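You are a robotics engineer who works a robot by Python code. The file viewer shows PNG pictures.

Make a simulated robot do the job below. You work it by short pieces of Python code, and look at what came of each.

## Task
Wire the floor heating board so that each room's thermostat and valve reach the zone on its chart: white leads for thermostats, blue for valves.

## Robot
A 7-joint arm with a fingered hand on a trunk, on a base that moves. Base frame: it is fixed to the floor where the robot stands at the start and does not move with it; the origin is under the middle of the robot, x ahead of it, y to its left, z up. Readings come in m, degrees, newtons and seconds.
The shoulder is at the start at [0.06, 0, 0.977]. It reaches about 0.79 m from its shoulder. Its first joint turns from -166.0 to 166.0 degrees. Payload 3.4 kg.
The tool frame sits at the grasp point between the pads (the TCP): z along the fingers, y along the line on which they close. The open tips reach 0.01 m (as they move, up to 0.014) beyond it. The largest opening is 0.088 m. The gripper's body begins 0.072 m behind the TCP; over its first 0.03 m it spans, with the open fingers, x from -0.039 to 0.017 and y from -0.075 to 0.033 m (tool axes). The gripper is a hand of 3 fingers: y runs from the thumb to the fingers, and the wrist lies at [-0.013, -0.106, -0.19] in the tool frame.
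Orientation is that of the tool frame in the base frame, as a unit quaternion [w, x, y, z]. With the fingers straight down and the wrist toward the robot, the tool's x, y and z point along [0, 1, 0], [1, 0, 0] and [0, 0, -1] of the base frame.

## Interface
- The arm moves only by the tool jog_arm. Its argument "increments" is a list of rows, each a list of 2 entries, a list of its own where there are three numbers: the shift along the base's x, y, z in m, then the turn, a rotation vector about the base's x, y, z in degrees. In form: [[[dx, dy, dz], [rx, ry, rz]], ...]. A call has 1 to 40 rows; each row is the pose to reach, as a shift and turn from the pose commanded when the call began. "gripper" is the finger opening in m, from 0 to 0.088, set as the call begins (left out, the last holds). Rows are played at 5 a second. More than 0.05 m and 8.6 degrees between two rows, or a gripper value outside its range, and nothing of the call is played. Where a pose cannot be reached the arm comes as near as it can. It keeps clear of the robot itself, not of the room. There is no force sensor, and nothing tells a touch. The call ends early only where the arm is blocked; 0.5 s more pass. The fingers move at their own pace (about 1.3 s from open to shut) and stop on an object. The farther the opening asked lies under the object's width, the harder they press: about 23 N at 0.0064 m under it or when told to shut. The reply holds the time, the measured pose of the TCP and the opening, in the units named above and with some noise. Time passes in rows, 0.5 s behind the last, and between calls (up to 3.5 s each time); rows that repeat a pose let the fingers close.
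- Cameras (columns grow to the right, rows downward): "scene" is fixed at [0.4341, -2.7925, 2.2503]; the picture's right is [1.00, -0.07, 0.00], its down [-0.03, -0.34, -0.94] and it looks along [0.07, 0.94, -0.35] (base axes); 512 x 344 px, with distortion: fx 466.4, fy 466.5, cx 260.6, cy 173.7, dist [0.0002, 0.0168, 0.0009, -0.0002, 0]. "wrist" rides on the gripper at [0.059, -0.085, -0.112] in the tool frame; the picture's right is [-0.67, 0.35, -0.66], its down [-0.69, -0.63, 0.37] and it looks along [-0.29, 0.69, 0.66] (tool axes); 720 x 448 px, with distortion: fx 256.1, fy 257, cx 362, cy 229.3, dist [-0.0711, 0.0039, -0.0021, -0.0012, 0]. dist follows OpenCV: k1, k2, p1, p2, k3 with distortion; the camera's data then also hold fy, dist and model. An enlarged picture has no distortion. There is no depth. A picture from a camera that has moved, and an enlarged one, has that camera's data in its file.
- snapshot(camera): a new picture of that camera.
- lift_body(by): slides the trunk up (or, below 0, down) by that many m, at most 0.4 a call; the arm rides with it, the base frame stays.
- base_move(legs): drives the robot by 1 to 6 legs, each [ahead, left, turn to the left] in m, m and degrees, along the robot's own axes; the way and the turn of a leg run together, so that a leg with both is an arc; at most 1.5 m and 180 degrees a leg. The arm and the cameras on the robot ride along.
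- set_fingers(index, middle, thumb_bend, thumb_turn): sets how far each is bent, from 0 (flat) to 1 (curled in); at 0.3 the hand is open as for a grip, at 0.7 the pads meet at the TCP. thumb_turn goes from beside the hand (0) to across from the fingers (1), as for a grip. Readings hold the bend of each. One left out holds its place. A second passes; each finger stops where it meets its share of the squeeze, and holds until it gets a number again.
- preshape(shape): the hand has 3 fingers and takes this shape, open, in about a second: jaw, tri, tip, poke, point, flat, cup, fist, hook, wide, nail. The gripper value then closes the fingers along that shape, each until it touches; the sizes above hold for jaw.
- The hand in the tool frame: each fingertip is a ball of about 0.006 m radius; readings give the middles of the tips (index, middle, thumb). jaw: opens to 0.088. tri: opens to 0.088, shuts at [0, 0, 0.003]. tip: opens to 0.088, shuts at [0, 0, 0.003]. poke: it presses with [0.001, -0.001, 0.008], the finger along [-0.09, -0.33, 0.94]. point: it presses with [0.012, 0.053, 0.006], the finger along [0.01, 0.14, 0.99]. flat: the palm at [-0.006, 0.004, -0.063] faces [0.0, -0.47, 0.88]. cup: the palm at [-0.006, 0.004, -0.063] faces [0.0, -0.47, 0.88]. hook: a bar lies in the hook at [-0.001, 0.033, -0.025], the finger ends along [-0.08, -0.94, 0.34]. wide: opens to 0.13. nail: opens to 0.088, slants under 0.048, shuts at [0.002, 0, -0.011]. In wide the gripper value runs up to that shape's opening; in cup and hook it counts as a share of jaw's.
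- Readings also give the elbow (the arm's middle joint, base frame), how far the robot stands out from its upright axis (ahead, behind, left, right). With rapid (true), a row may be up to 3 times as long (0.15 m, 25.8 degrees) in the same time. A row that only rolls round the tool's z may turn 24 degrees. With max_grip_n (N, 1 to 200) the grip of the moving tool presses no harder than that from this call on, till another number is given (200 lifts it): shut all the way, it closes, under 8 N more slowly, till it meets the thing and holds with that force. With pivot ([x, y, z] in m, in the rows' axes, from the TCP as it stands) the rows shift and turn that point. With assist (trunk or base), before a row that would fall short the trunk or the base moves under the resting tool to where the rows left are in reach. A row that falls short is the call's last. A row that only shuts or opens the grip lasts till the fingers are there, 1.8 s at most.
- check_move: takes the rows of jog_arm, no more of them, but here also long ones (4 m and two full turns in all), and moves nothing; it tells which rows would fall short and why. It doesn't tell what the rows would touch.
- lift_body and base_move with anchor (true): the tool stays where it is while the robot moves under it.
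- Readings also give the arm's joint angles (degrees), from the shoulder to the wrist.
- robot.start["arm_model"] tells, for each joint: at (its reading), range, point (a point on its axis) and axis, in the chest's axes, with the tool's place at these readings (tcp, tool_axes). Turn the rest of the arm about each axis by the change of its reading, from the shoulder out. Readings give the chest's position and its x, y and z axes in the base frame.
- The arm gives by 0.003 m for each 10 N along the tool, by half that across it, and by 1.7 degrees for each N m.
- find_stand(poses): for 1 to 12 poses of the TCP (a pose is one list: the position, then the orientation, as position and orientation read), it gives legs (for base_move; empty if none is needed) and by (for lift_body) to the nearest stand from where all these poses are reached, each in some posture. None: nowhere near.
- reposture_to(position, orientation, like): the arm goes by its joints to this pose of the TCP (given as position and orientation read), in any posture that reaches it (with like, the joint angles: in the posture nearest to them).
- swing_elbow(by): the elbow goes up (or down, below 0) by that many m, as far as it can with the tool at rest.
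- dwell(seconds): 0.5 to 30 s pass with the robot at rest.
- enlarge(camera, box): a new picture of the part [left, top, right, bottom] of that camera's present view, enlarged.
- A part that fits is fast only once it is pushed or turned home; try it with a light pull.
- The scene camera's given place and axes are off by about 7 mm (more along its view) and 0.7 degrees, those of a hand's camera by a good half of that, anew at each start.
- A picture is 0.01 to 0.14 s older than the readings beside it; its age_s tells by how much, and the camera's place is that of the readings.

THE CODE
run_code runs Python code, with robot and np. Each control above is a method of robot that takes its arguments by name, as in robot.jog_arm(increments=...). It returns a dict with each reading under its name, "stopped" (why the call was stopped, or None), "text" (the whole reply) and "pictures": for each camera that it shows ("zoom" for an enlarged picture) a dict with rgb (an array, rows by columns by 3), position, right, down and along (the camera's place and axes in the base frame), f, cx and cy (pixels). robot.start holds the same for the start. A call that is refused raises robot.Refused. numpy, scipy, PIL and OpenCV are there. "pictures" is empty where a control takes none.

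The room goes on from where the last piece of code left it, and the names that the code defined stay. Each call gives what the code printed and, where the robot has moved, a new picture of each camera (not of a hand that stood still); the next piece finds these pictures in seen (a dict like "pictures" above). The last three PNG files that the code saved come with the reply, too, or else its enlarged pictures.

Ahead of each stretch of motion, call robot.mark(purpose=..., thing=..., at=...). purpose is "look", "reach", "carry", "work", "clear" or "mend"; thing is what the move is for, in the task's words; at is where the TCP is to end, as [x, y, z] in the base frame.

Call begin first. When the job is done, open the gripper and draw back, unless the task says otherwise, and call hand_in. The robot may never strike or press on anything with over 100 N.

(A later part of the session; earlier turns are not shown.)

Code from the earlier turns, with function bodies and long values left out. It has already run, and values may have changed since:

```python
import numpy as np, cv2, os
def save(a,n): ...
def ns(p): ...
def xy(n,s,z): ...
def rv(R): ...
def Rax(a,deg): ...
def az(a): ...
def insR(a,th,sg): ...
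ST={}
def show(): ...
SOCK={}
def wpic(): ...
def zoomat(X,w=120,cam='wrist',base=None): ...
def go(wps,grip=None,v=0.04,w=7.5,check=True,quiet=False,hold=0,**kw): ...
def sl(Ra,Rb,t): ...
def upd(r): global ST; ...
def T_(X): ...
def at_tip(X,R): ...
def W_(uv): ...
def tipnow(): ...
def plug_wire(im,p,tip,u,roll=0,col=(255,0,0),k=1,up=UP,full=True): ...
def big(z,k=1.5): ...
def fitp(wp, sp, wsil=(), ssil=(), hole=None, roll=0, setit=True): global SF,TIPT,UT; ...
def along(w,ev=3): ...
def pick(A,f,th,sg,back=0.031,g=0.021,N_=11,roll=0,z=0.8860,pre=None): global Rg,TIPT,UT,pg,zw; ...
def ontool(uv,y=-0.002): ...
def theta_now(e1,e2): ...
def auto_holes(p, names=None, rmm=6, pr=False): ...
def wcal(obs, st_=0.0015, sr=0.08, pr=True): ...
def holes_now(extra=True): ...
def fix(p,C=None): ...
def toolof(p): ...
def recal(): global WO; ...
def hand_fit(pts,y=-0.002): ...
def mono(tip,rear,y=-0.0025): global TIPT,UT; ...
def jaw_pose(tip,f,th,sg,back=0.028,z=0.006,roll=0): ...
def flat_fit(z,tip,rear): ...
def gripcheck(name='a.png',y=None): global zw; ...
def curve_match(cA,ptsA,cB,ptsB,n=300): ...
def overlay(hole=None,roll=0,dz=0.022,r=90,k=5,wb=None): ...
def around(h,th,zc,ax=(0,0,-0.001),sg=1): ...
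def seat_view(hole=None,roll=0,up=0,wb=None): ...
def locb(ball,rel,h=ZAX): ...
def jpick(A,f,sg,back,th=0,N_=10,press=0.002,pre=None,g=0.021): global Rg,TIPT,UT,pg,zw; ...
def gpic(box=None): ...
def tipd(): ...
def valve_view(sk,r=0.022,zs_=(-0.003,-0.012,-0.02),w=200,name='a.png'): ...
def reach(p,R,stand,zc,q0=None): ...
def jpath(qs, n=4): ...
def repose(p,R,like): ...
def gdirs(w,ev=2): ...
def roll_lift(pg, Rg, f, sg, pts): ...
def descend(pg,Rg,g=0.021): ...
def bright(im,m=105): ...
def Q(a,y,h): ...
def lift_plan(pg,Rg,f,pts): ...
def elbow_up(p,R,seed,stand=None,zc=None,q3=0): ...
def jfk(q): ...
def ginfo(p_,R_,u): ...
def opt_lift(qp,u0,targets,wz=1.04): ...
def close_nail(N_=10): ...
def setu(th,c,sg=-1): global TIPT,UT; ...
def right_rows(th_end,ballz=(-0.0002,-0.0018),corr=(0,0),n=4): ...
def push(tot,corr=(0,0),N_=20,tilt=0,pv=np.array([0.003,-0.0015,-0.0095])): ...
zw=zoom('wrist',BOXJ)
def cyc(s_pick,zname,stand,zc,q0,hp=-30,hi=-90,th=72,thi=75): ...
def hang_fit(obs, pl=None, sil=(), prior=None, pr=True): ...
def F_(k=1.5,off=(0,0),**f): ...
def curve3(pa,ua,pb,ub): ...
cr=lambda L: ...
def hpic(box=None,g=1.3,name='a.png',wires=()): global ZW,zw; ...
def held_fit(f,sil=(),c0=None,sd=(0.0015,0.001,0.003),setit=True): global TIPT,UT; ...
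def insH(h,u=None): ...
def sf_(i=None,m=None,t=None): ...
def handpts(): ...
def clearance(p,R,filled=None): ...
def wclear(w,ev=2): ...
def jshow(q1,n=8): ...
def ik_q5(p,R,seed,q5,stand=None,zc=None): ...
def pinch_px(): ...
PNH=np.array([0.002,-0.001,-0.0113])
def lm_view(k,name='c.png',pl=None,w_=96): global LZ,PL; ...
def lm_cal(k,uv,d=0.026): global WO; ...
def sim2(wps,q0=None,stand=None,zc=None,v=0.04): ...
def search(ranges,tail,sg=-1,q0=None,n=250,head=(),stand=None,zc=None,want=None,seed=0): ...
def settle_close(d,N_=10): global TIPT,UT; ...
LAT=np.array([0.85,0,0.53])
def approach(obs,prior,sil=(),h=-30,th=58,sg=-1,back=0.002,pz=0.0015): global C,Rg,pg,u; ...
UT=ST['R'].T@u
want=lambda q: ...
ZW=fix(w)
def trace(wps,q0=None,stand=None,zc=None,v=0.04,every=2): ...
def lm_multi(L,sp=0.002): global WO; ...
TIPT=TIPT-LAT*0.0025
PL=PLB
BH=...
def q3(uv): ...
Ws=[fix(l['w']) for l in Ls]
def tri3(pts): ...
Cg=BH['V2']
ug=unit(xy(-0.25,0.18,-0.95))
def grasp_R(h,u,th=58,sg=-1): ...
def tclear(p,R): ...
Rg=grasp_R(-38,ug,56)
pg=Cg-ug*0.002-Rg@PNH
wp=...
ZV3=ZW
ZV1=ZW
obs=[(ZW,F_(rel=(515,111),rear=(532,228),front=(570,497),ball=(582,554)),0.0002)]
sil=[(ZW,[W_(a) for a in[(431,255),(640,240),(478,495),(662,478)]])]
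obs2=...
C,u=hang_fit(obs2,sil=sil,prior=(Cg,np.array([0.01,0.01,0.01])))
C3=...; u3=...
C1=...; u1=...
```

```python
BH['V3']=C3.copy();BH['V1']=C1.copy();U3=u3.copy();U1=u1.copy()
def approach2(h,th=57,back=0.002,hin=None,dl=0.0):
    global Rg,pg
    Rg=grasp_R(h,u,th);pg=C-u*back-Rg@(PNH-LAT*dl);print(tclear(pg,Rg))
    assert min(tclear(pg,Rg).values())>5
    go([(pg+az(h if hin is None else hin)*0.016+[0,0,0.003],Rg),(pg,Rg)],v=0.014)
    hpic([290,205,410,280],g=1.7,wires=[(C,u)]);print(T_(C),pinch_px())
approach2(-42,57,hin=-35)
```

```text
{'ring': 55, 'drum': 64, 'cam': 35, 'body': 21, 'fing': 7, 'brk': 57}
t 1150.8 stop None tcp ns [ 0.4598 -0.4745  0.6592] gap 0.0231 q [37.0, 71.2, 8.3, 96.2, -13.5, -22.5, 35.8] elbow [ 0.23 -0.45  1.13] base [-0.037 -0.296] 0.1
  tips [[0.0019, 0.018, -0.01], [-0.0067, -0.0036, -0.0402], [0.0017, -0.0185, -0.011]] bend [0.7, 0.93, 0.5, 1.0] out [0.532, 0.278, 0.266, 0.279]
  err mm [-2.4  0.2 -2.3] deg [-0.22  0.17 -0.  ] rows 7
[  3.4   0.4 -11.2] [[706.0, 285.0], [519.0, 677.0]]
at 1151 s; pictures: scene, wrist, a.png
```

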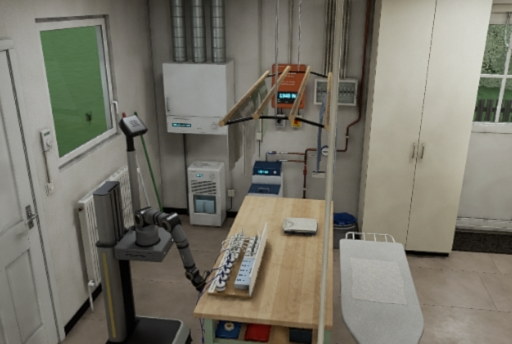

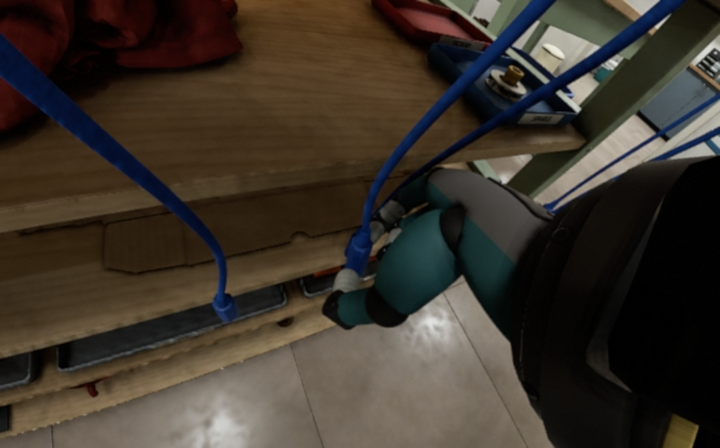

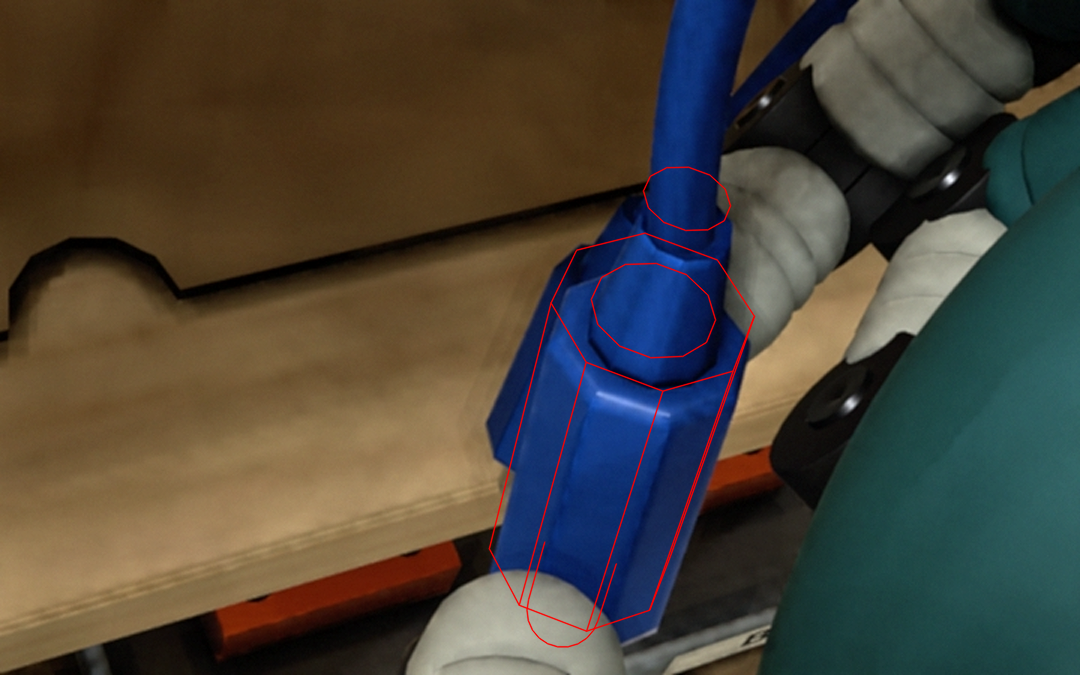

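```python
hpic([290,205,410,280],g=1.7);print(T_(C),ns(ST['p']))
```

```text
[  3.    0.2 -10.9] [ 0.4602 -0.4745  0.6596]
at 1152 s; pictures: a.png
```

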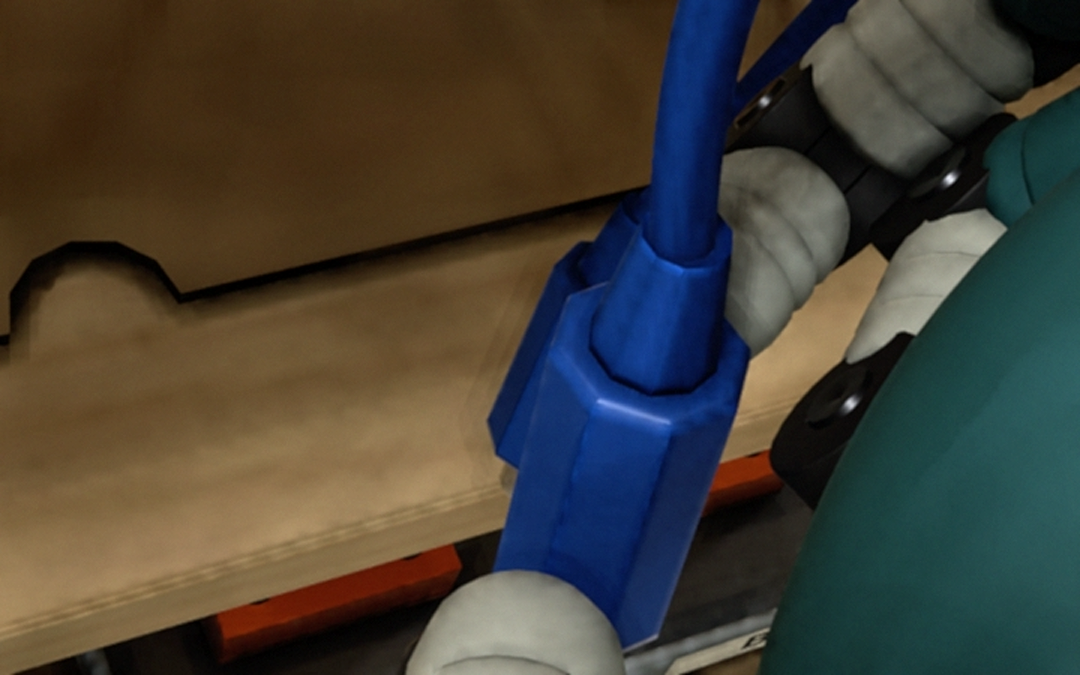

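```python
CT0=np.array([0.0003,-0.002,-0.008])
def refit(f,sil=(),sd=0.0012):
    global C,u
    C,u=hang_fit([(ZW,F_(**f),0.00015)],sil=[(ZW,[W_(a) for a in sil])] if len(sil) else (),prior=(C,np.array([sd]*3)))
    ct=T_(C)*1e-3;e=ct-CT0;ut=ST['R'].T@u
    print('C tool',T_(C),'u tool',ut.round(3),'off: lat',round(e@LAT*1e3,2),'y',round(e[1]*1e3,2),'axial',round(e@ut*1e3,2))
    save(plug_wire(np.clip(big(zw)*1.7,0,255).astype(np.uint8),ZW,C+u*(PL['pin']+0.013),u,k=1.5),'a.png');return e
e=refit(dict(rel=(685,232),rear=(657,343),front=(579,587)),[(549,348),(747,365),(498,560),(659,633)])
```

```text
C [ 0.4584 -0.4766  0.6697] u [-0.21  0.02 -0.98] sd [0.4 0.5 1. ] [0.01 0.01 0.01] cost 3.5
C tool [  1.8  -1.  -10.3] u tool [-0.547 -0.018  0.837] off: lat 0.06 y 1.0 axial -2.76
at 1152 s; pictures: a.png
```

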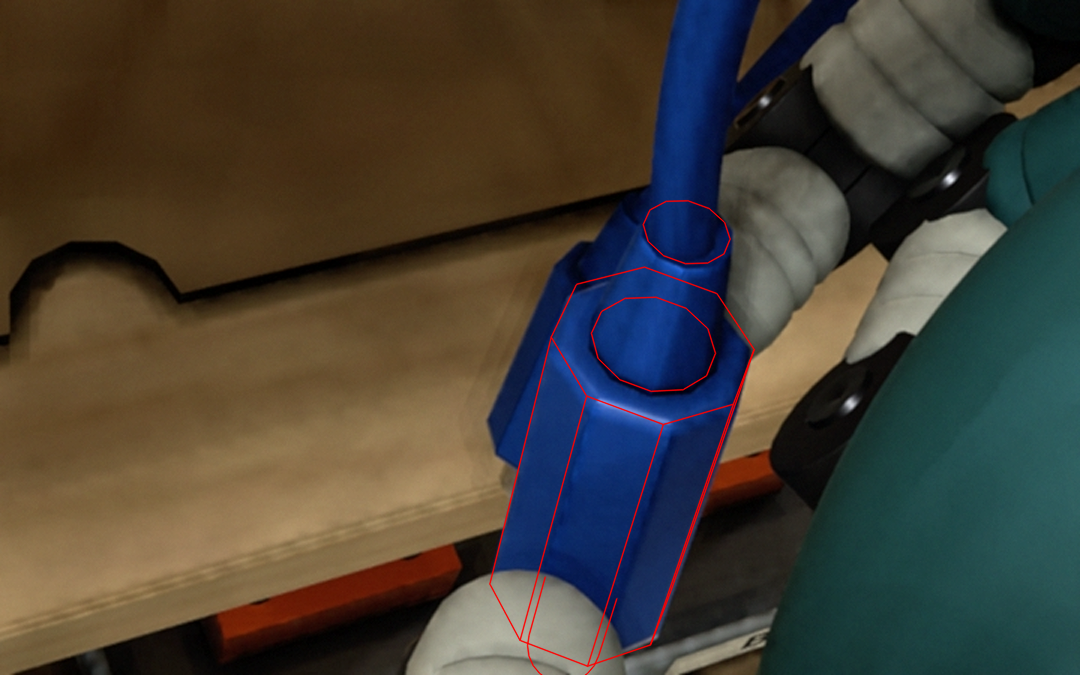

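```python
def settle2(e,extra=0.0003,N_=10):
    e=e.copy();e[1]=0;settle_close(ST['R']@(e+LAT*extra),N_);hpic([290,205,410,280],g=1.7,wires=[(tipnow()-ST['R']@UT*(PL['pin']+0.013),ST['R']@UT)])
settle2(e)
```

```text
t 1154.6 stop None tcp ns [ 0.4615 -0.475   0.6622] gap 0.0065 q [36.8, 70.7, 8.4, 96.4, -13.3, -22.2, 35.9] elbow [ 0.23 -0.45  1.14] base [-0.037 -0.296] 0.1
  tips [[0.0033, 0.0076, -0.0094], [-0.007, -0.0021, -0.0444], [0.0027, -0.0134, -0.0127]] bend [0.74, 0.97, 0.5, 1.0] out [0.529, 0.278, 0.266, 0.279]
tipd 21.0
at 1155 s; pictures: scene, wrist, a.png
```

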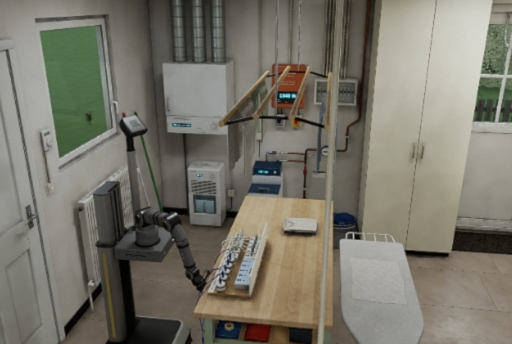

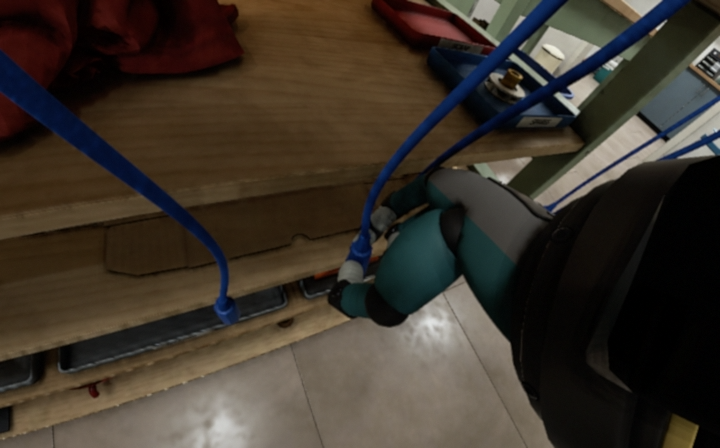

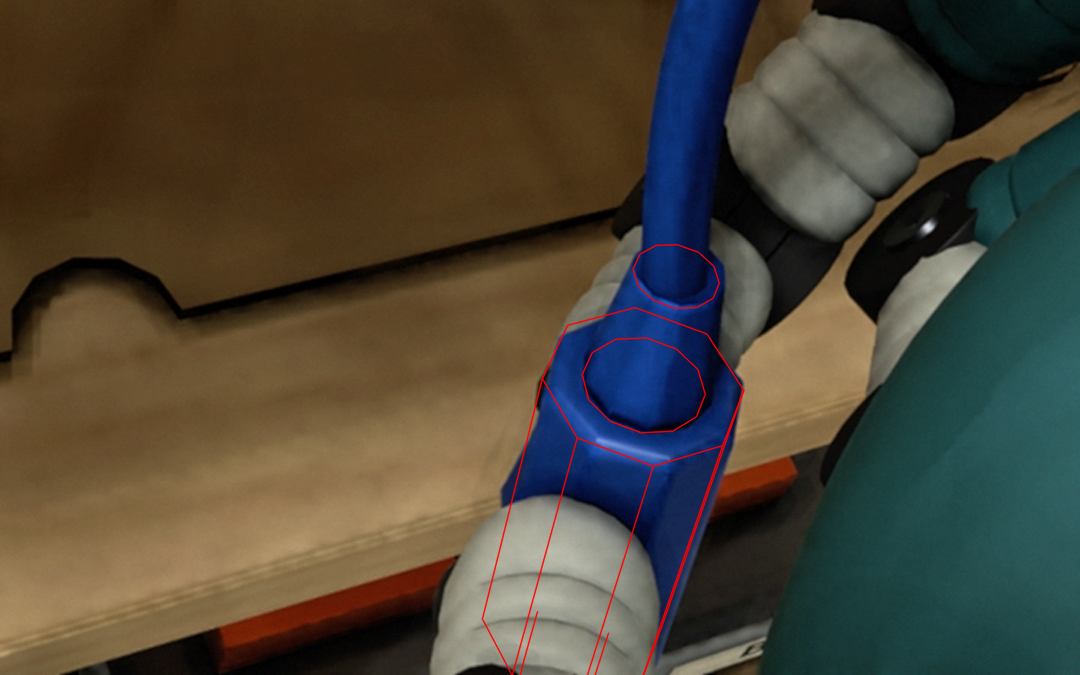

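```python
hpic([290,205,410,280],g=1.7)
sk=SOCK['ZV1'];Rh=insH(-32);ph=at_tip(sk+[0,0,0.008],Rh);print(clearance(ph-[0,0,0.018],Rh))
head=[(ST['p']+az(5)*0.04+[0,0,0.02],ST['R'])]
wp,r=search([[(0.37,0.39),(-0.52,-0.44),(0.80,0.88),(-45,-10),(55,75)],[(0.39,0.415),(-0.54,-0.44),(1.03,1.08),(-45,0),(55,75)],[(0.52,0.55),(-0.52,-0.47),(1.11,1.13),(-40,-15),(52,65)]],[(ph+xy(-0.01,-0.005,0.08),Rh),(ph,Rh)],head=head,n=250,want=lambda q:300*(q[1]<0))
trace(wp,every=2)
```

```text
{'ring': ('V1', 6), 'drum': ('V1', 64), 'cam': ('T5', 88), 'body': ('V1', 14), 'fing': ('floor', 11), 'brk': ('V1', 80)}
[[0.377, -0.52, 0.816, -38.118, 74.316], [0.409, -0.45, 1.041, -41.408, 75.0], [0.532, -0.491, 1.13, -26.988, 61.173]] {'q': [12.0, 47.0, -4.0, 73.0, -20.0, 12.0, 73.0], 'err': np.float64(0.0), 'margin': 13, 'jump': 9, 'travel': 449}
0 [ 0.452 -0.471  0.667] [38.0, 69.0, 8.0, 100.0, -14.0, -24.0, 36.0] elb [ 0.23 -0.45  1.14] wr [ 0.33 -0.47  0.85] hand-table 42
2 [ 0.405 -0.48   0.705] [40.0, 58.0, 6.0, 115.0, -14.0, -29.0, 34.0] elb [ 0.21 -0.45  1.19] wr [ 0.28 -0.47  0.89] hand-table 57
4 [ 0.382 -0.511  0.772] [40.0, 43.0, 2.0, 125.0, -12.0, -26.0, 32.0] elb [ 0.18 -0.42  1.25] wr [ 0.26 -0.48  0.95] hand-table 56
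6 [ 0.378 -0.517  0.847] [37.0, 26.0, 1.0, 131.0, -10.0, -17.0, 30.0] elb [ 0.14 -0.38  1.3 ] wr [ 0.26 -0.47  1.03] hand-table 49
8 [ 0.382 -0.493  0.92 ] [35.0, 10.0, 3.0, 134.0, -9.0, -4.0, 32.0] elb [ 0.09 -0.34  1.33] wr [ 0.27 -0.45  1.1 ] hand-table 83
10 [ 0.393 -0.464  0.991] [28.0, -2.0, 1.0, 132.0, -12.0, 11.0, 39.0] elb [ 0.04 -0.31  1.34] wr [ 0.28 -0.42  1.17] hand-table 139
12 [ 0.421 -0.452  1.06 ] [26.0, -6.0, 3.0, 122.0, -10.0, 24.0, 42.0] elb [ 0.03 -0.3   1.34] wr [ 0.3  -0.41  1.24] hand-table 198
14 [ 0.475 -0.478  1.108] [27.0, 2.0, 3.0, 106.0, -9.0, 29.0, 48.0] elb [ 0.06 -0.31  1.34] wr [ 0.34 -0.44  1.28] hand-table 241
16 [ 0.544 -0.489  1.128] [24.0, 14.0, 3.0, 89.0, -13.0, 32.0, 60.0] elb [ 0.11 -0.33  1.32] wr [ 0.4  -0.44  1.29] hand-table 259
18 [ 0.609 -0.472  1.091] [20.0, 27.0, 3.0, 78.0, -16.0, 28.0, 64.0] elb [ 0.17 -0.34  1.3 ] wr [ 0.46 -0.43  1.25] hand-table 221
20 [ 0.652 -0.459  1.03 ] [17.0, 39.0, 2.0, 72.0, -18.0, 21.0, 67.0] elb [ 0.21 -0.35  1.26] wr [ 0.5  -0.43  1.18] hand-table 159
22 [ 0.661 -0.454  0.967] [13.0, 46.0, -3.0, 73.0, -20.0, 13.0, 72.0] elb [ 0.23 -0.35  1.24] wr [ 0.51 -0.42  1.12] hand-table 96
23 [ 0.661 -0.454  0.954] [12.0, 47.0, -4.0, 73.0, -20.0, 12.0, 73.0] elb [ 0.23 -0.34  1.23] wr [ 0.51 -0.42  1.1 ] hand-table 83
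at 1156 s; pictures: a.png
```

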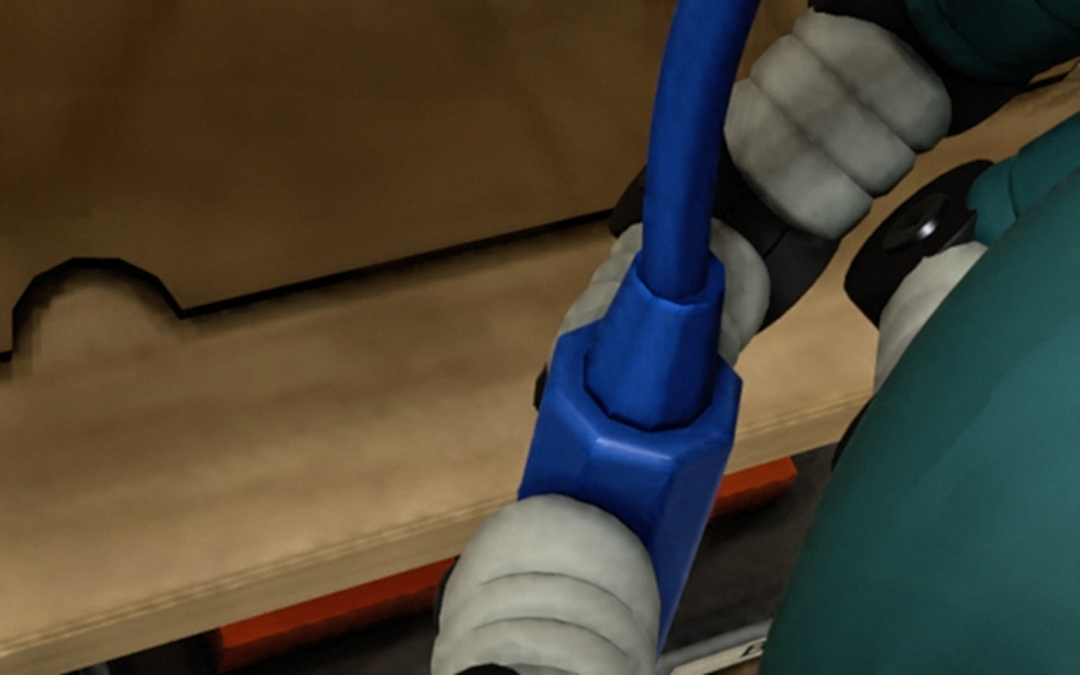

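```python
robot.mark(purpose='mend',thing='blue lead of the LOUNGE valve',at=ST['p'].tolist())
R0_=ST['R'].copy();p0=ST['p'].copy();Cn=tipnow()-R0_@UT*(PL['pin']+0.013);ax=-(R0_@UT)
# which sign turns the hand toward a more negative heading
Rn=Rax(ax,9)@R0_;hd=lambda R_: np.degrees(np.arctan2(-ns(R_[:,2])[1],ns(R_[:,2])[0]))
print(hd(R0_),hd(Rn))
if hd(Rn)>hd(R0_): Rn=Rax(ax,-9)@R0_
ct=R0_.T@(Cn-p0)+LAT*0.0008;pn=Cn-Rn@ct;print(tclear(pn,Rn))
rows=[[[0,0,0],[0,0,0]]]+[[((pn-p0)*t).tolist(),(np.degrees(rv(Rn@R0_.T))*t).tolist()] for t in(0.5,1)]
upd(robot.jog_arm(increments=rows,gripper=0.019));show()
C=Cn;hpic([290,205,410,280],g=1.7,wires=[(C,u)])
```

```text
-57.30403783345556 -67.5635411122061
{'ring': 55, 'drum': 66, 'cam': 44, 'body': 16, 'fing': 3, 'brk': 65}
t 1157.6 stop None tcp ns [ 0.4606 -0.4747  0.6635] gap 0.0198 q [47.6, 73.4, 16.8, 93.1, -31.1, -16.2, 35.7] elbow [ 0.2  -0.48  1.12] base [-0.037 -0.296] 0.1
  tips [[0.0014, 0.0146, -0.0111], [-0.0072, -0.0031, -0.0393], [0.0016, -0.0161, -0.0115]] bend [0.71, 0.93, 0.5, 1.0] out [0.538, 0.278, 0.266, 0.279]
at 1158 s; pictures: scene, wrist, a.png
```

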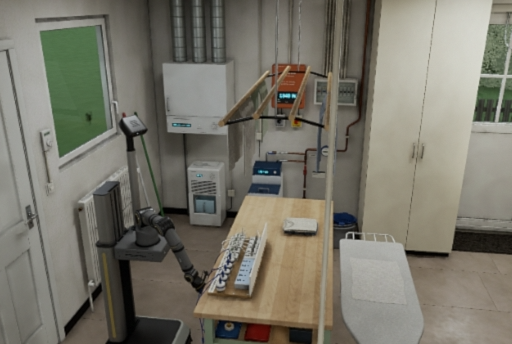

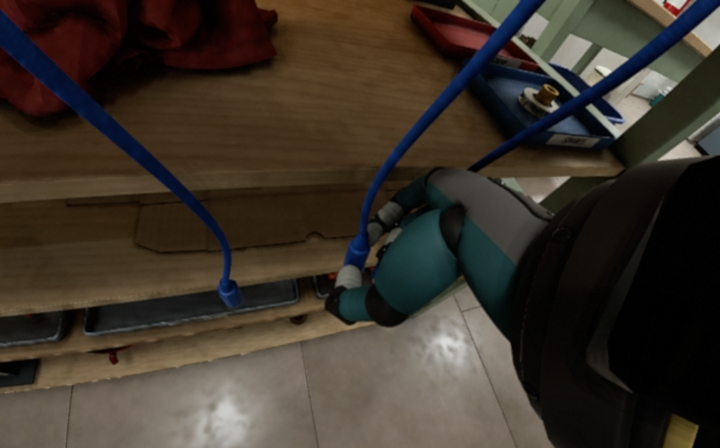

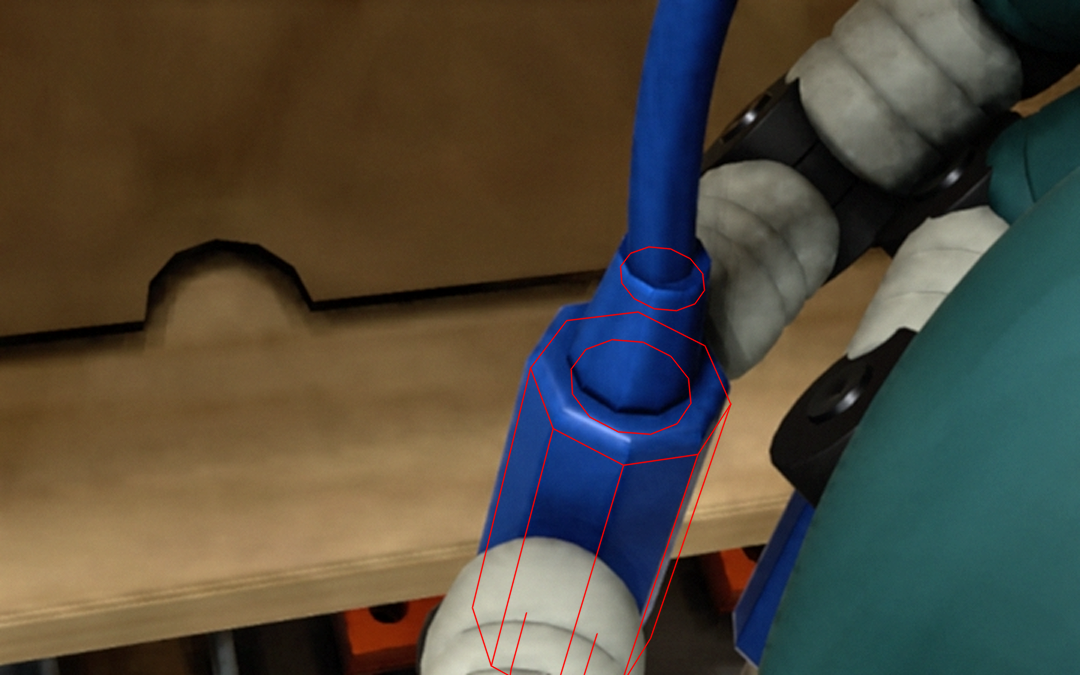

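```python
hpic([290,205,410,280],g=1.7)
```

```text
at 1161 s; pictures: a.png
```

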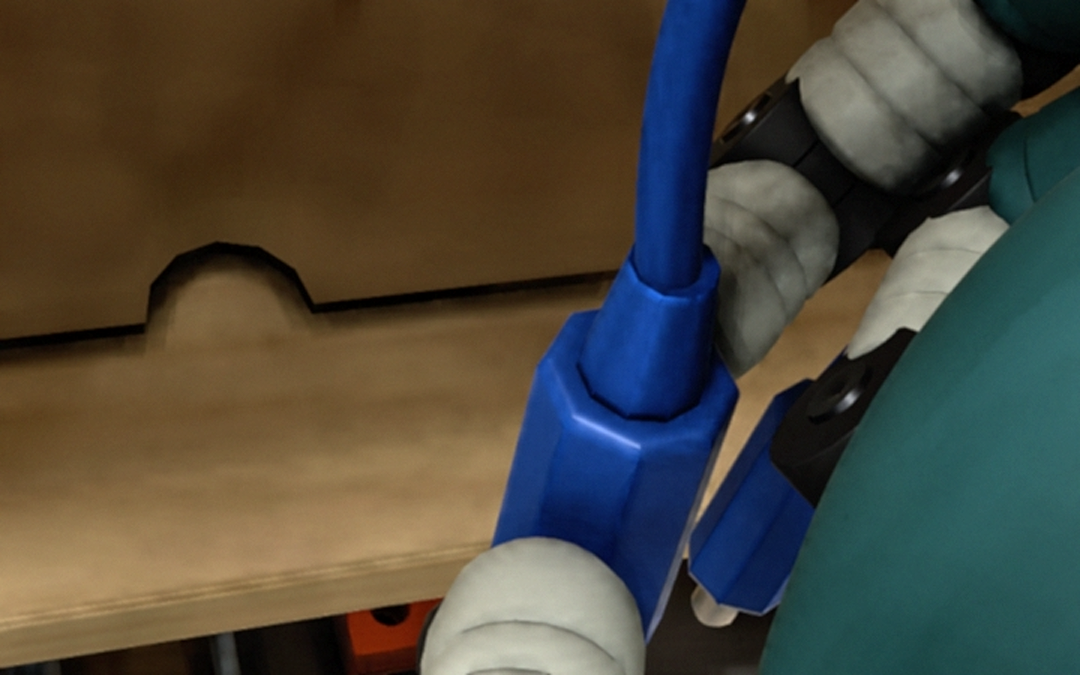

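```python
C=ST['p']+ST['R']@np.array([0.0005,-0.001,-0.008]);u=ST['R']@UT
settle_close(np.zeros(3));hpic([290,205,410,280],g=1.7,wires=[(tipnow()-ST['R']@UT*(PL['pin']+0.013),ST['R']@UT)])
```

```text
t 1164.7 stop None tcp ns [ 0.4608 -0.4747  0.6636] gap 0.0093 q [47.7, 73.4, 16.9, 93.1, -31.2, -16.2, 35.7] elbow [ 0.21 -0.48  1.12] base [-0.037 -0.296] 0.1
  tips [[0.0036, 0.009, -0.011], [-0.0069, -0.0037, -0.0452], [0.0023, -0.0127, -0.0126]] bend [0.74, 0.97, 0.5, 1.0] out [0.536, 0.278, 0.266, 0.279]
tipd 21.699999999999996
at 1165 s; pictures: scene, wrist, a.png
```

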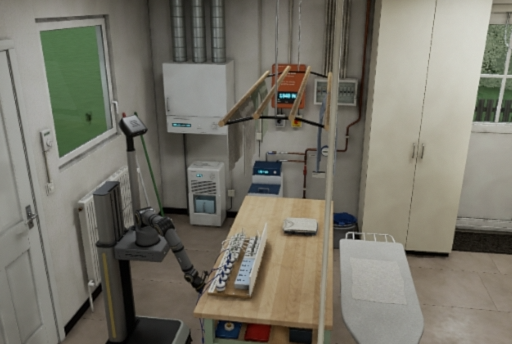

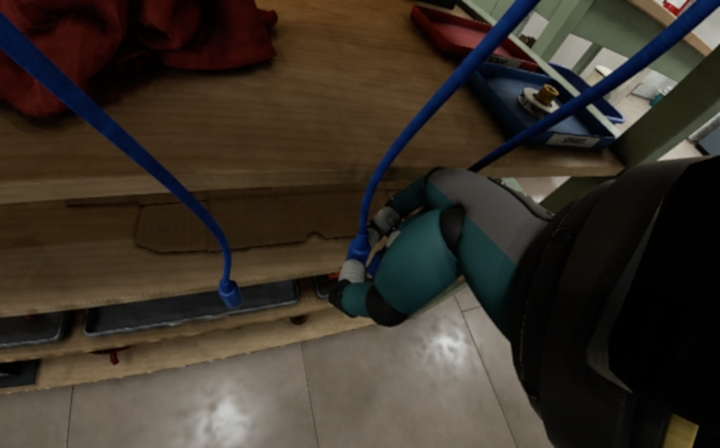

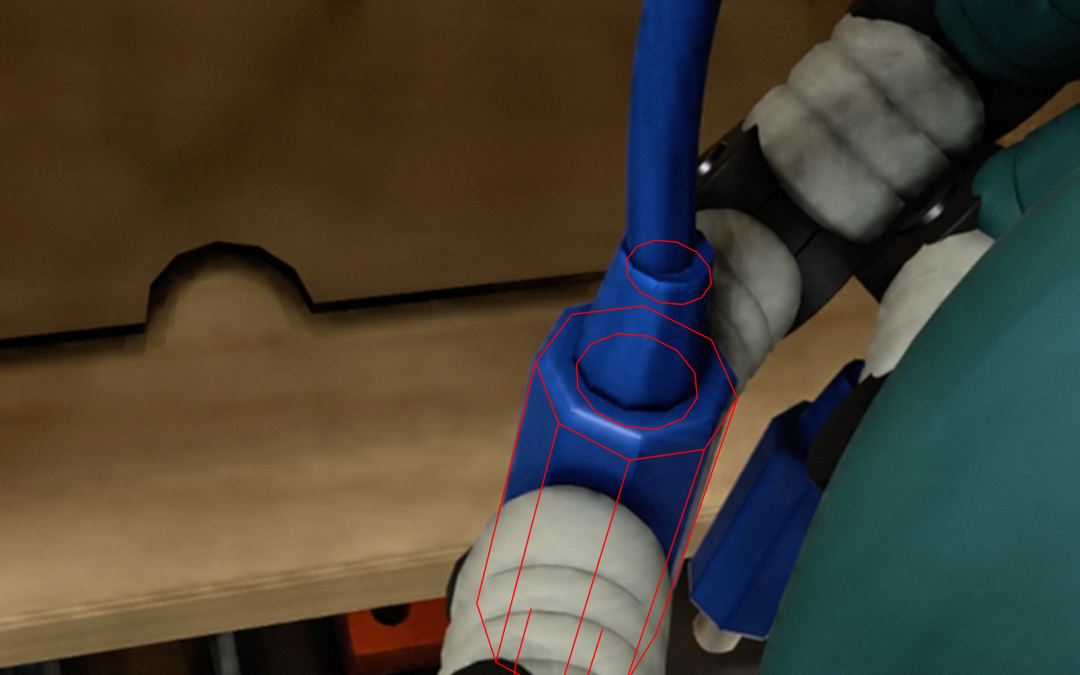

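```python
TIPT=TIPT+np.array([0.0003,0.0008,-0.0006])
for h in(-15,-22,-30,-38,-45,-52):
    Rh=insH(h);print(h,clearance(at_tip(sk-[0,0,0.0098],Rh),Rh))
print(np.degrees(np.arctan2(UT[2],-UT[0])))
```

```text
-15 {'ring': ('V1', 16), 'drum': ('T5', 72), 'cam': ('ZT4', 85), 'body': ('T5', 13), 'fing': ('floor', 11), 'brk': ('T5', 90)}
-22 {'ring': ('V1', 10), 'drum': ('V1', 71), 'cam': ('ZT4', 91), 'body': ('T5', 19), 'fing': ('floor', 11), 'brk': ('V1', 85)}
-30 {'ring': ('V1', 6), 'drum': ('V1', 64), 'cam': ('T5', 89), 'body': ('V1', 15), 'fing': ('floor', 11), 'brk': ('V1', 80)}
-38 {'ring': ('V1', 6), 'drum': ('V1', 62), 'cam': ('T5', 85), 'body': ('V1', 10), 'fing': ('floor', 11), 'brk': ('V1', 77)}
-45 {'ring': ('V1', 9), 'drum': ('V1', 61), 'cam': ('T5', 83), 'body': ('V1', 2), 'fing': ('floor', 11), 'brk': ('V1', 75)}
-52 {'ring': ('V1', 13), 'drum': ('V1', 62), 'cam': ('T5', 83), 'body': ('V1', 4), 'fing': ('chart', 10), 'brk': ('V1', 74)}
56.81754707814829
at 1165 s; pictures: none, as the robot has not moved
```

```python
Rh=insH(-18);ph=at_tip(sk+[0,0,0.008],Rh)
head=[(ST['p']+az(10)*0.045+[0,0,0.015],sl(ST['R'],insR(-38,66,-1),0.3))]
wp,r=search([[(0.365,0.385),(-0.50,-0.44),(0.80,0.88),(-45,-10),(55,75)],[(0.39,0.415),(-0.52,-0.43),(1.03,1.08),(-45,0),(55,75)],[(0.52,0.55),(-0.50,-0.46),(1.11,1.13),(-35,-10),(52,65)]],[(ph+xy(-0.01,-0.005,0.08),Rh),(ph,Rh)],head=head,n=250,want=lambda q:300*(q[1]<0))
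trace(wp[:-2],every=3)
assert r['jump']<20 and r['margin']>=5
robot.mark(purpose='carry',thing='blue lead of the LOUNGE valve',at=ph.tolist())
go(wp[:-2],v=0.04);print(tipd())
hpic([290,205,410,280],g=1.0,wires=[(tipnow()-ST['R']@UT*(PL['pin']+0.013),ST['R']@UT)])
z=zoomat(xy(0.52,-0.50,1.02),100,'scene');save(big(z),'b.png')
```

```text
[[0.365, -0.444, 0.8, -10.0, 69.357], [0.411, -0.493, 1.053, -4.08, 61.558], [0.54, -0.483, 1.119, -10.0, 52.0]] {'q': [6.0, 48.0, -7.0, 72.0, 133.0, -22.0, -67.0], 'err': np.float64(0.0), 'margin': 6, 'jump': 17, 'travel': 688}
0 [ 0.451 -0.471  0.666] [47.0, 71.0, 15.0, 97.0, -29.0, -20.0, 35.0] elb [ 0.21 -0.48  1.13] wr [ 0.33 -0.49  0.84] hand-table 52
3 [ 0.39  -0.457  0.711] [36.0, 56.0, 6.0, 123.0, -0.0, -38.0, 31.0] elb [ 0.22 -0.43  1.2 ] wr [ 0.27 -0.43  0.89] hand-table 73
6 [ 0.365 -0.444  0.789] [19.0, 37.0, 4.0, 137.0, 43.0, -38.0, 24.0] elb [ 0.2  -0.36  1.27] wr [ 0.26 -0.36  0.96] hand-table 83
9 [ 0.374 -0.458  0.9  ] [15.0, 11.0, -0.0, 141.0, 72.0, -27.0, -4.0] elb [ 0.11 -0.32  1.33] wr [ 0.27 -0.36  1.07] hand-table 94
12 [ 0.397 -0.484  1.012] [16.0, -4.0, -3.0, 132.0, 116.0, -27.0, -52.0] elb [ 0.04 -0.3   1.34] wr [ 0.29 -0.39  1.18] hand-table 161
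15 [ 0.467 -0.492  1.096] [15.0, 0.0, -4.0, 114.0, 135.0, -29.0, -71.0] elb [ 0.06 -0.31  1.34] wr [ 0.34 -0.4   1.25] hand-table 224
18 [ 0.54  -0.483  1.119] [14.0, 11.0, -2.0, 98.0, 139.0, -29.0, -74.0] elb [ 0.1  -0.32  1.33] wr [ 0.4  -0.4   1.26] hand-table 246
t 1169.1 stop None tcp ns [ 0.5398 -0.4817  1.119 ] gap 0.009 q [12.5, 11.3, -3.1, 97.4, 139.9, -29.9, -74.2] elbow [ 0.11 -0.32  1.33] base [-0.037 -0.296] 0.1
  tips [[0.0029, 0.0077, -0.0109], [-0.007, -0.0023, -0.0496], [0.0023, -0.0127, -0.0126]] bend [0.75, 1.0, 0.5, 1.0] out [0.585, 0.278, 0.266, 0.279]
  err mm [-0.7  1.7 -0.5] deg [ 0.38 -0.01 -0.04] rows 19
20.400000000000002
at 1170 s; pictures: scene, wrist, a.png, b.png
```

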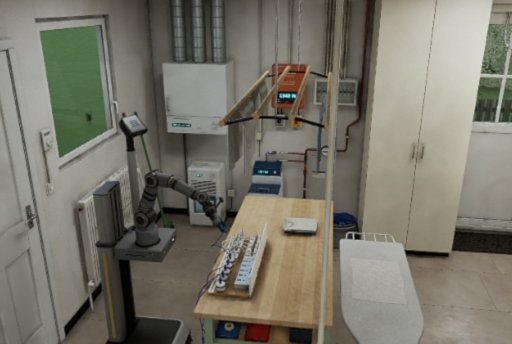

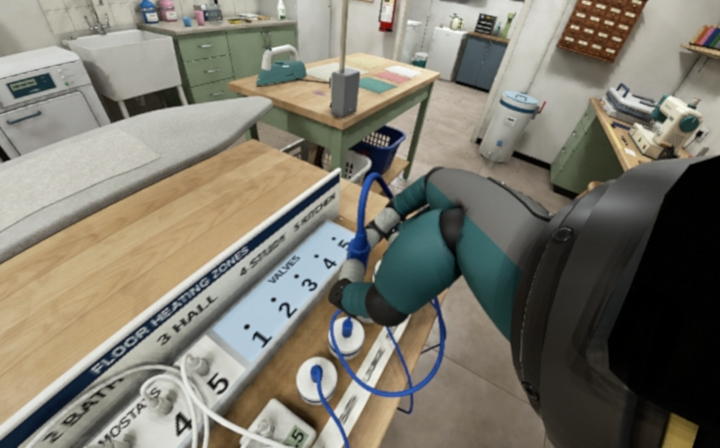

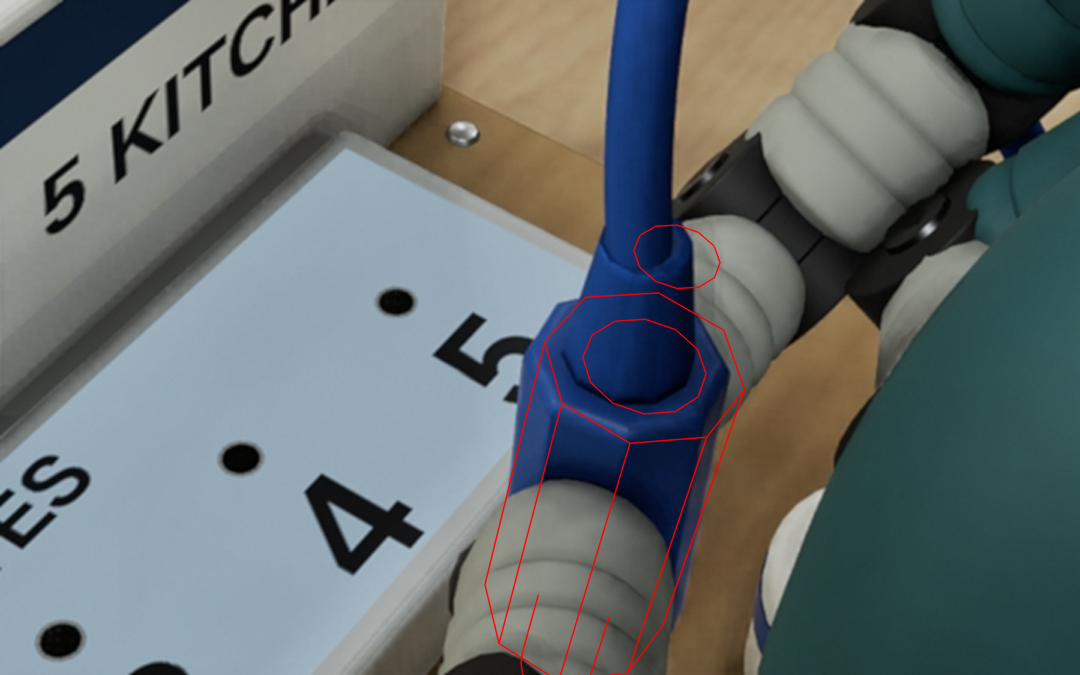

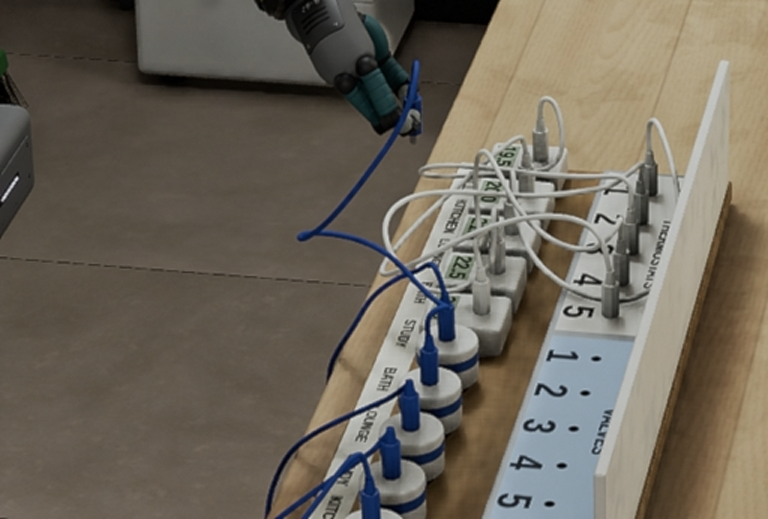

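```python
sk0=sk;sk=tipnow().copy()
overlay(None,wb=[290,205,410,280],dz=0.018)
sk=sk0
```

```text
sock in wrist pic [547.3143 679.5169] in scene pic [452.7318 644.14  ]
tip-sock [-0.2 -0.1 -0.2] u [ 0.0792  0.0379 -0.9961]
at 1172 s; pictures: a.png, b.png
```

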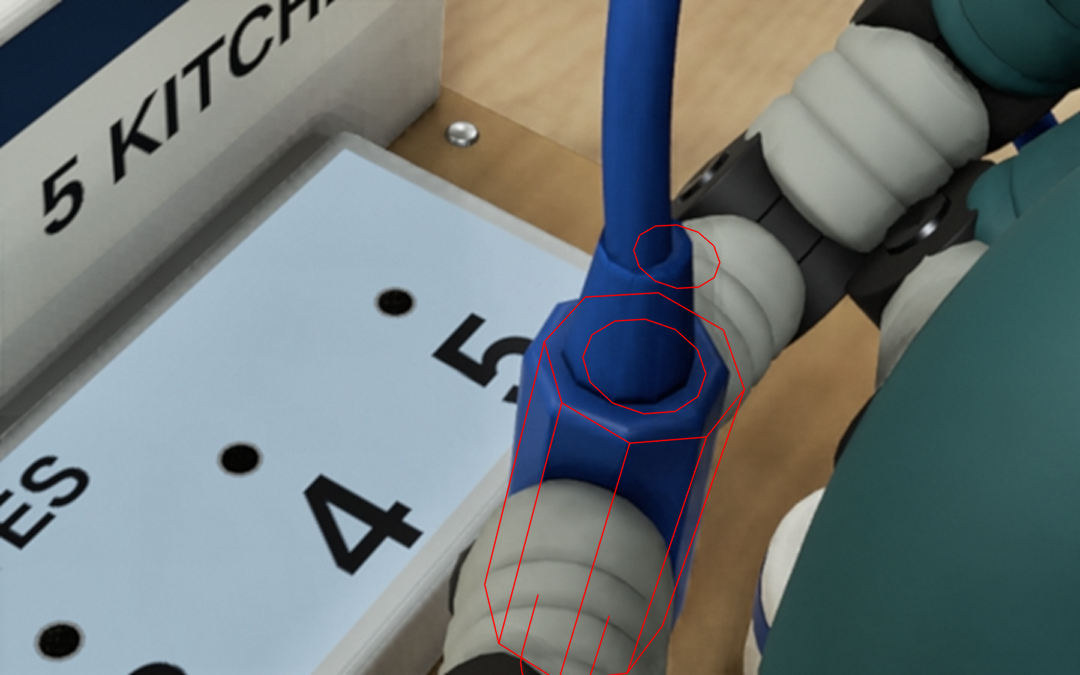

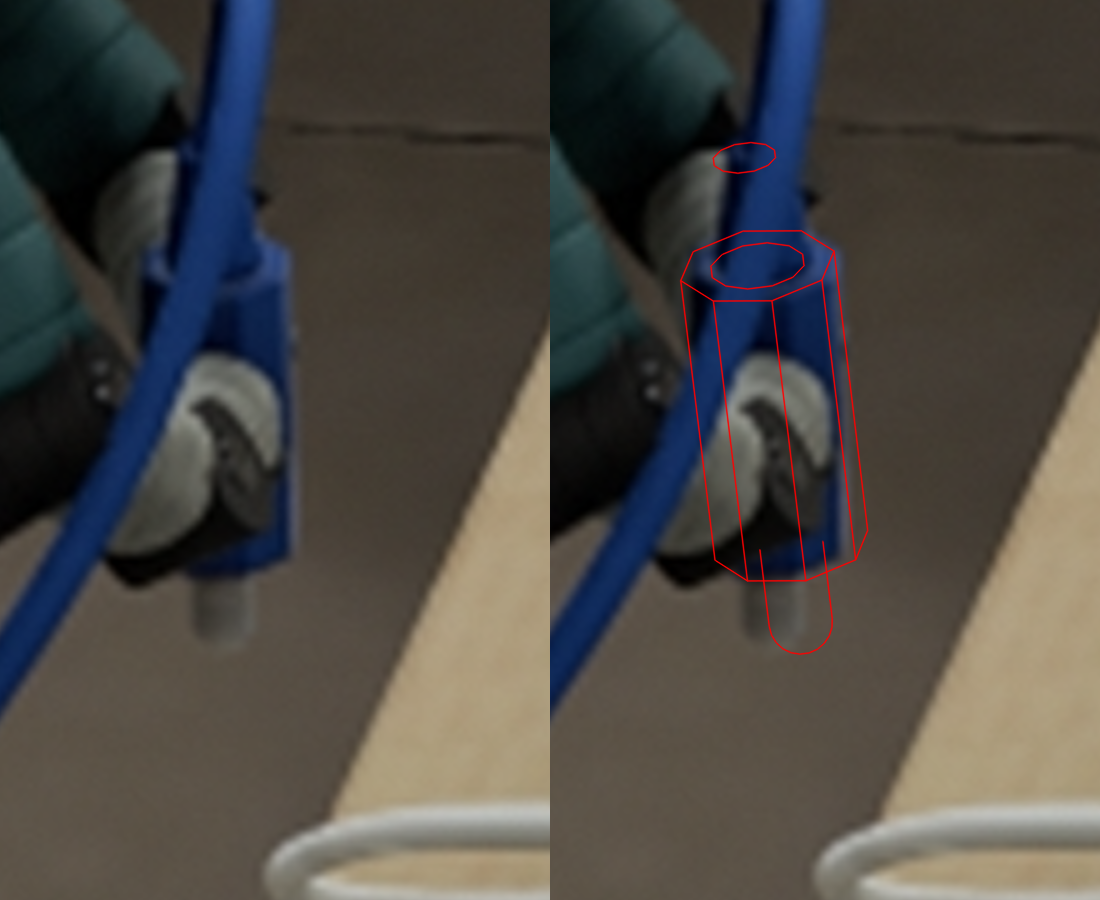

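```python
sk=tipnow().copy()
T,u=fitp(dict(rel=(647,248),rear=(630,358)),dict(ball=(423,623),front=(422,543),rear=(415,257)))
sk=SOCK['ZV1']
for h in(-10,-15,-20):
  for dth in(0,3,6):
    Rh=insH(h);Rh=Rax(Rh[:,1],0)@Rh
    th0=np.degrees(np.arctan2(UT[2],-UT[0]));R2=insR(h,th0+dth,-1);cc=sk+[0,0,0.013]
    print(h,dth,clearance(cc-R2@(TIPT-UT*0.0228),R2))
```

```text
res [ 0.   0.  -0.2  0.2  0.6 -0.2  0.1  0.  -0.1 -0.1  0.6]
u ns [-0.001  -0.017  -0.9999] u tool [-0.6191  0.0227  0.785 ] th 51.7 tip tool [-13.3  -0.6   8.6] tip-sock [-2.2 -1.4  0.5] sd [0.31 1.12 0.39]
-10 0 {'ring': ('V1', 13), 'drum': ('T5', 66), 'cam': ('ZT4', 85), 'body': ('T5', 9), 'fing': ('floor', 7), 'brk': ('T5', 84)}
-10 3 {'ring': ('V1', 18), 'drum': ('T5', 70), 'cam': ('chart', 82), 'body': ('T5', 12), 'fing': ('floor', 9), 'brk': ('T5', 88)}
-10 6 {'ring': ('V1', 23), 'drum': ('T5', 73), 'cam': ('chart', 78), 'body': ('T5', 16), 'fing': ('floor', 10), 'brk': ('ZT5', 92)}
-15 0 {'ring': ('V1', 8), 'drum': ('T5', 67), 'cam': ('ZT4', 89), 'body': ('T5', 9), 'fing': ('floor', 7), 'brk': ('V1', 82)}
-15 3 {'ring': ('V1', 12), 'drum': ('T5', 70), 'cam': ('ZT4', 87), 'body': ('T5', 12), 'fing': ('floor', 9), 'brk': ('V1', 87)}
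-15 6 {'ring': ('V1', 18), 'drum': ('T5', 73), 'cam': ('chart', 84), 'body': ('T5', 15), 'fing': ('floor', 10), 'brk': ('T5', 92)}
-20 0 {'ring': ('V1', 3), 'drum': ('V1', 66), 'cam': ('T5', 91), 'body': ('T5', 14), 'fing': ('floor', 7), 'brk': ('V1', 78)}
-20 3 {'ring': ('V1', 8), 'drum': ('V1', 70), 'cam': ('ZT4', 91), 'body': ('T5', 16), 'fing': ('floor', 9), 'brk': ('V1', 84)}
-20 6 {'ring': ('V1', 13), 'drum': ('V1', 74), 'cam': ('ZT4', 89), 'body': ('T5', 18), 'fing': ('floor', 10), 'brk': ('V1', 89)}
at 1172 s; pictures: a.png, b.png
```

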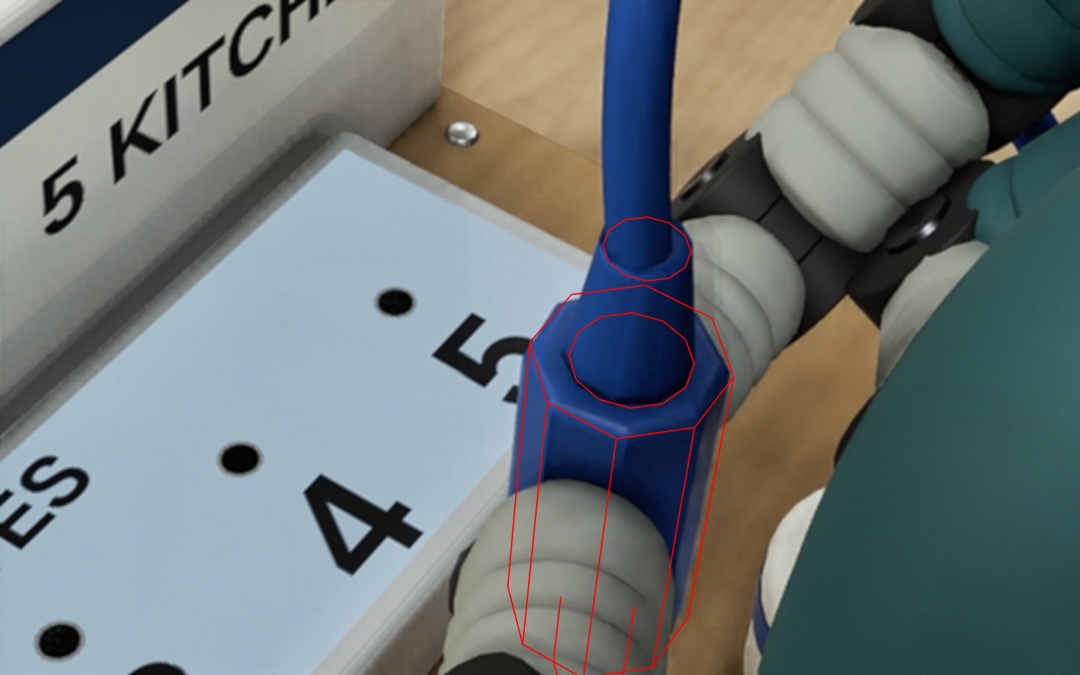

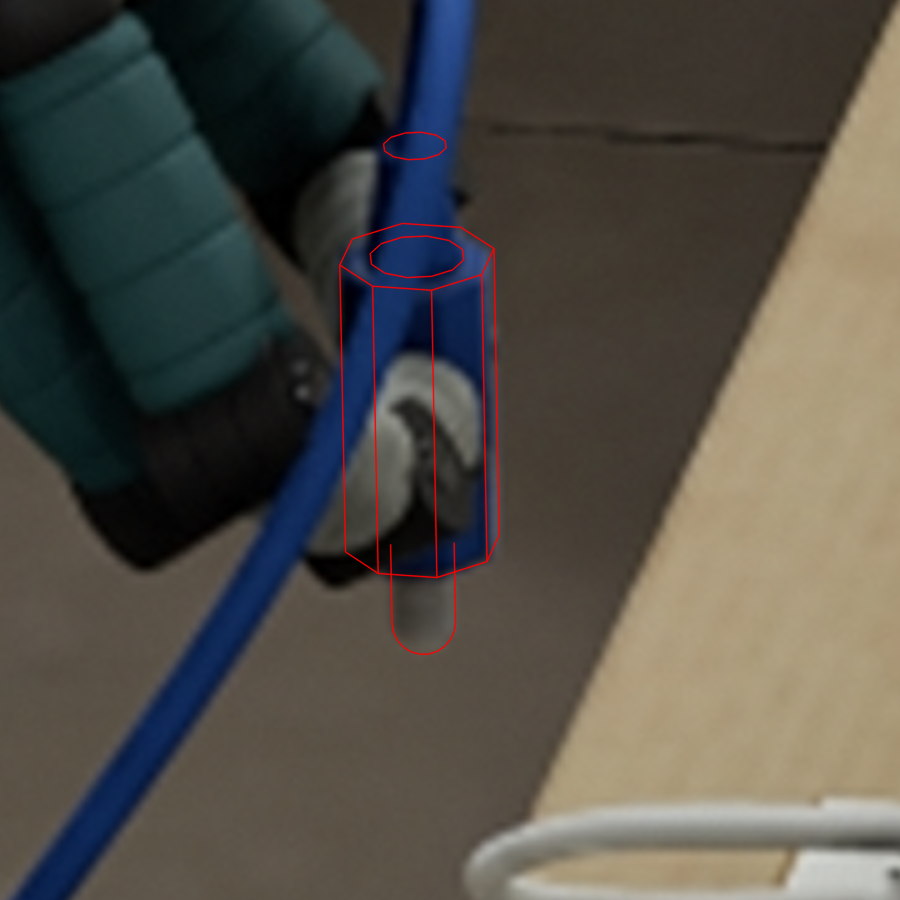

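```python
Rh=insH(-12);Rh2=Rax(Rh[:,1],2)@Rh
if (Rh2[2,2])>(Rh[2,2]): Rh2=Rax(Rh[:,1],-2)@Rh
Rh=Rh2;ph=at_tip(sk+[0,0,0.007],Rh);print(ns(Rh@UT),clearance(ph-[0,0,0.0168],Rh))
w=[(ph+xy(-0.025,-0.008,0.085),Rh),(ph+[0,0,0.02],Rh),(ph,Rh)];print(sim2(w))
go(w,v=0.035);print(tipd())
```

```text
[-0.0341 -0.0073 -0.9994] {'ring': ('V1', 15), 'drum': ('T5', 70), 'cam': ('chart', 87), 'body': ('T5', 12), 'fing': ('floor', 8), 'brk': ('V1', 89)}
{'q': [4.0, 49.0, -9.0, 71.0, 133.0, -24.0, -58.0], 'err': np.float64(0.0), 'margin': 24, 'jump': 7, 'travel': 110}
t 1174.7 stop None tcp ns [ 0.6616 -0.4547  0.9527] gap 0.009 q [5.5, 49.4, -5.9, 70.2, 130.0, -25.1, -57.4] elbow [ 0.24 -0.32  1.22] base [-0.037 -0.296] 0.1
  tips [[0.0029, 0.0077, -0.0109], [-0.007, -0.0023, -0.0496], [0.0023, -0.0127, -0.0126]] bend [0.75, 1.0, 0.5, 1.0] out [0.709, 0.278, 0.266, 0.279]
  err mm [-0.3 -0.4  0.8] deg [-0.25  0.13  0.03] rows 9
20.400000000000002
at 1175 s; pictures: scene, wrist
```

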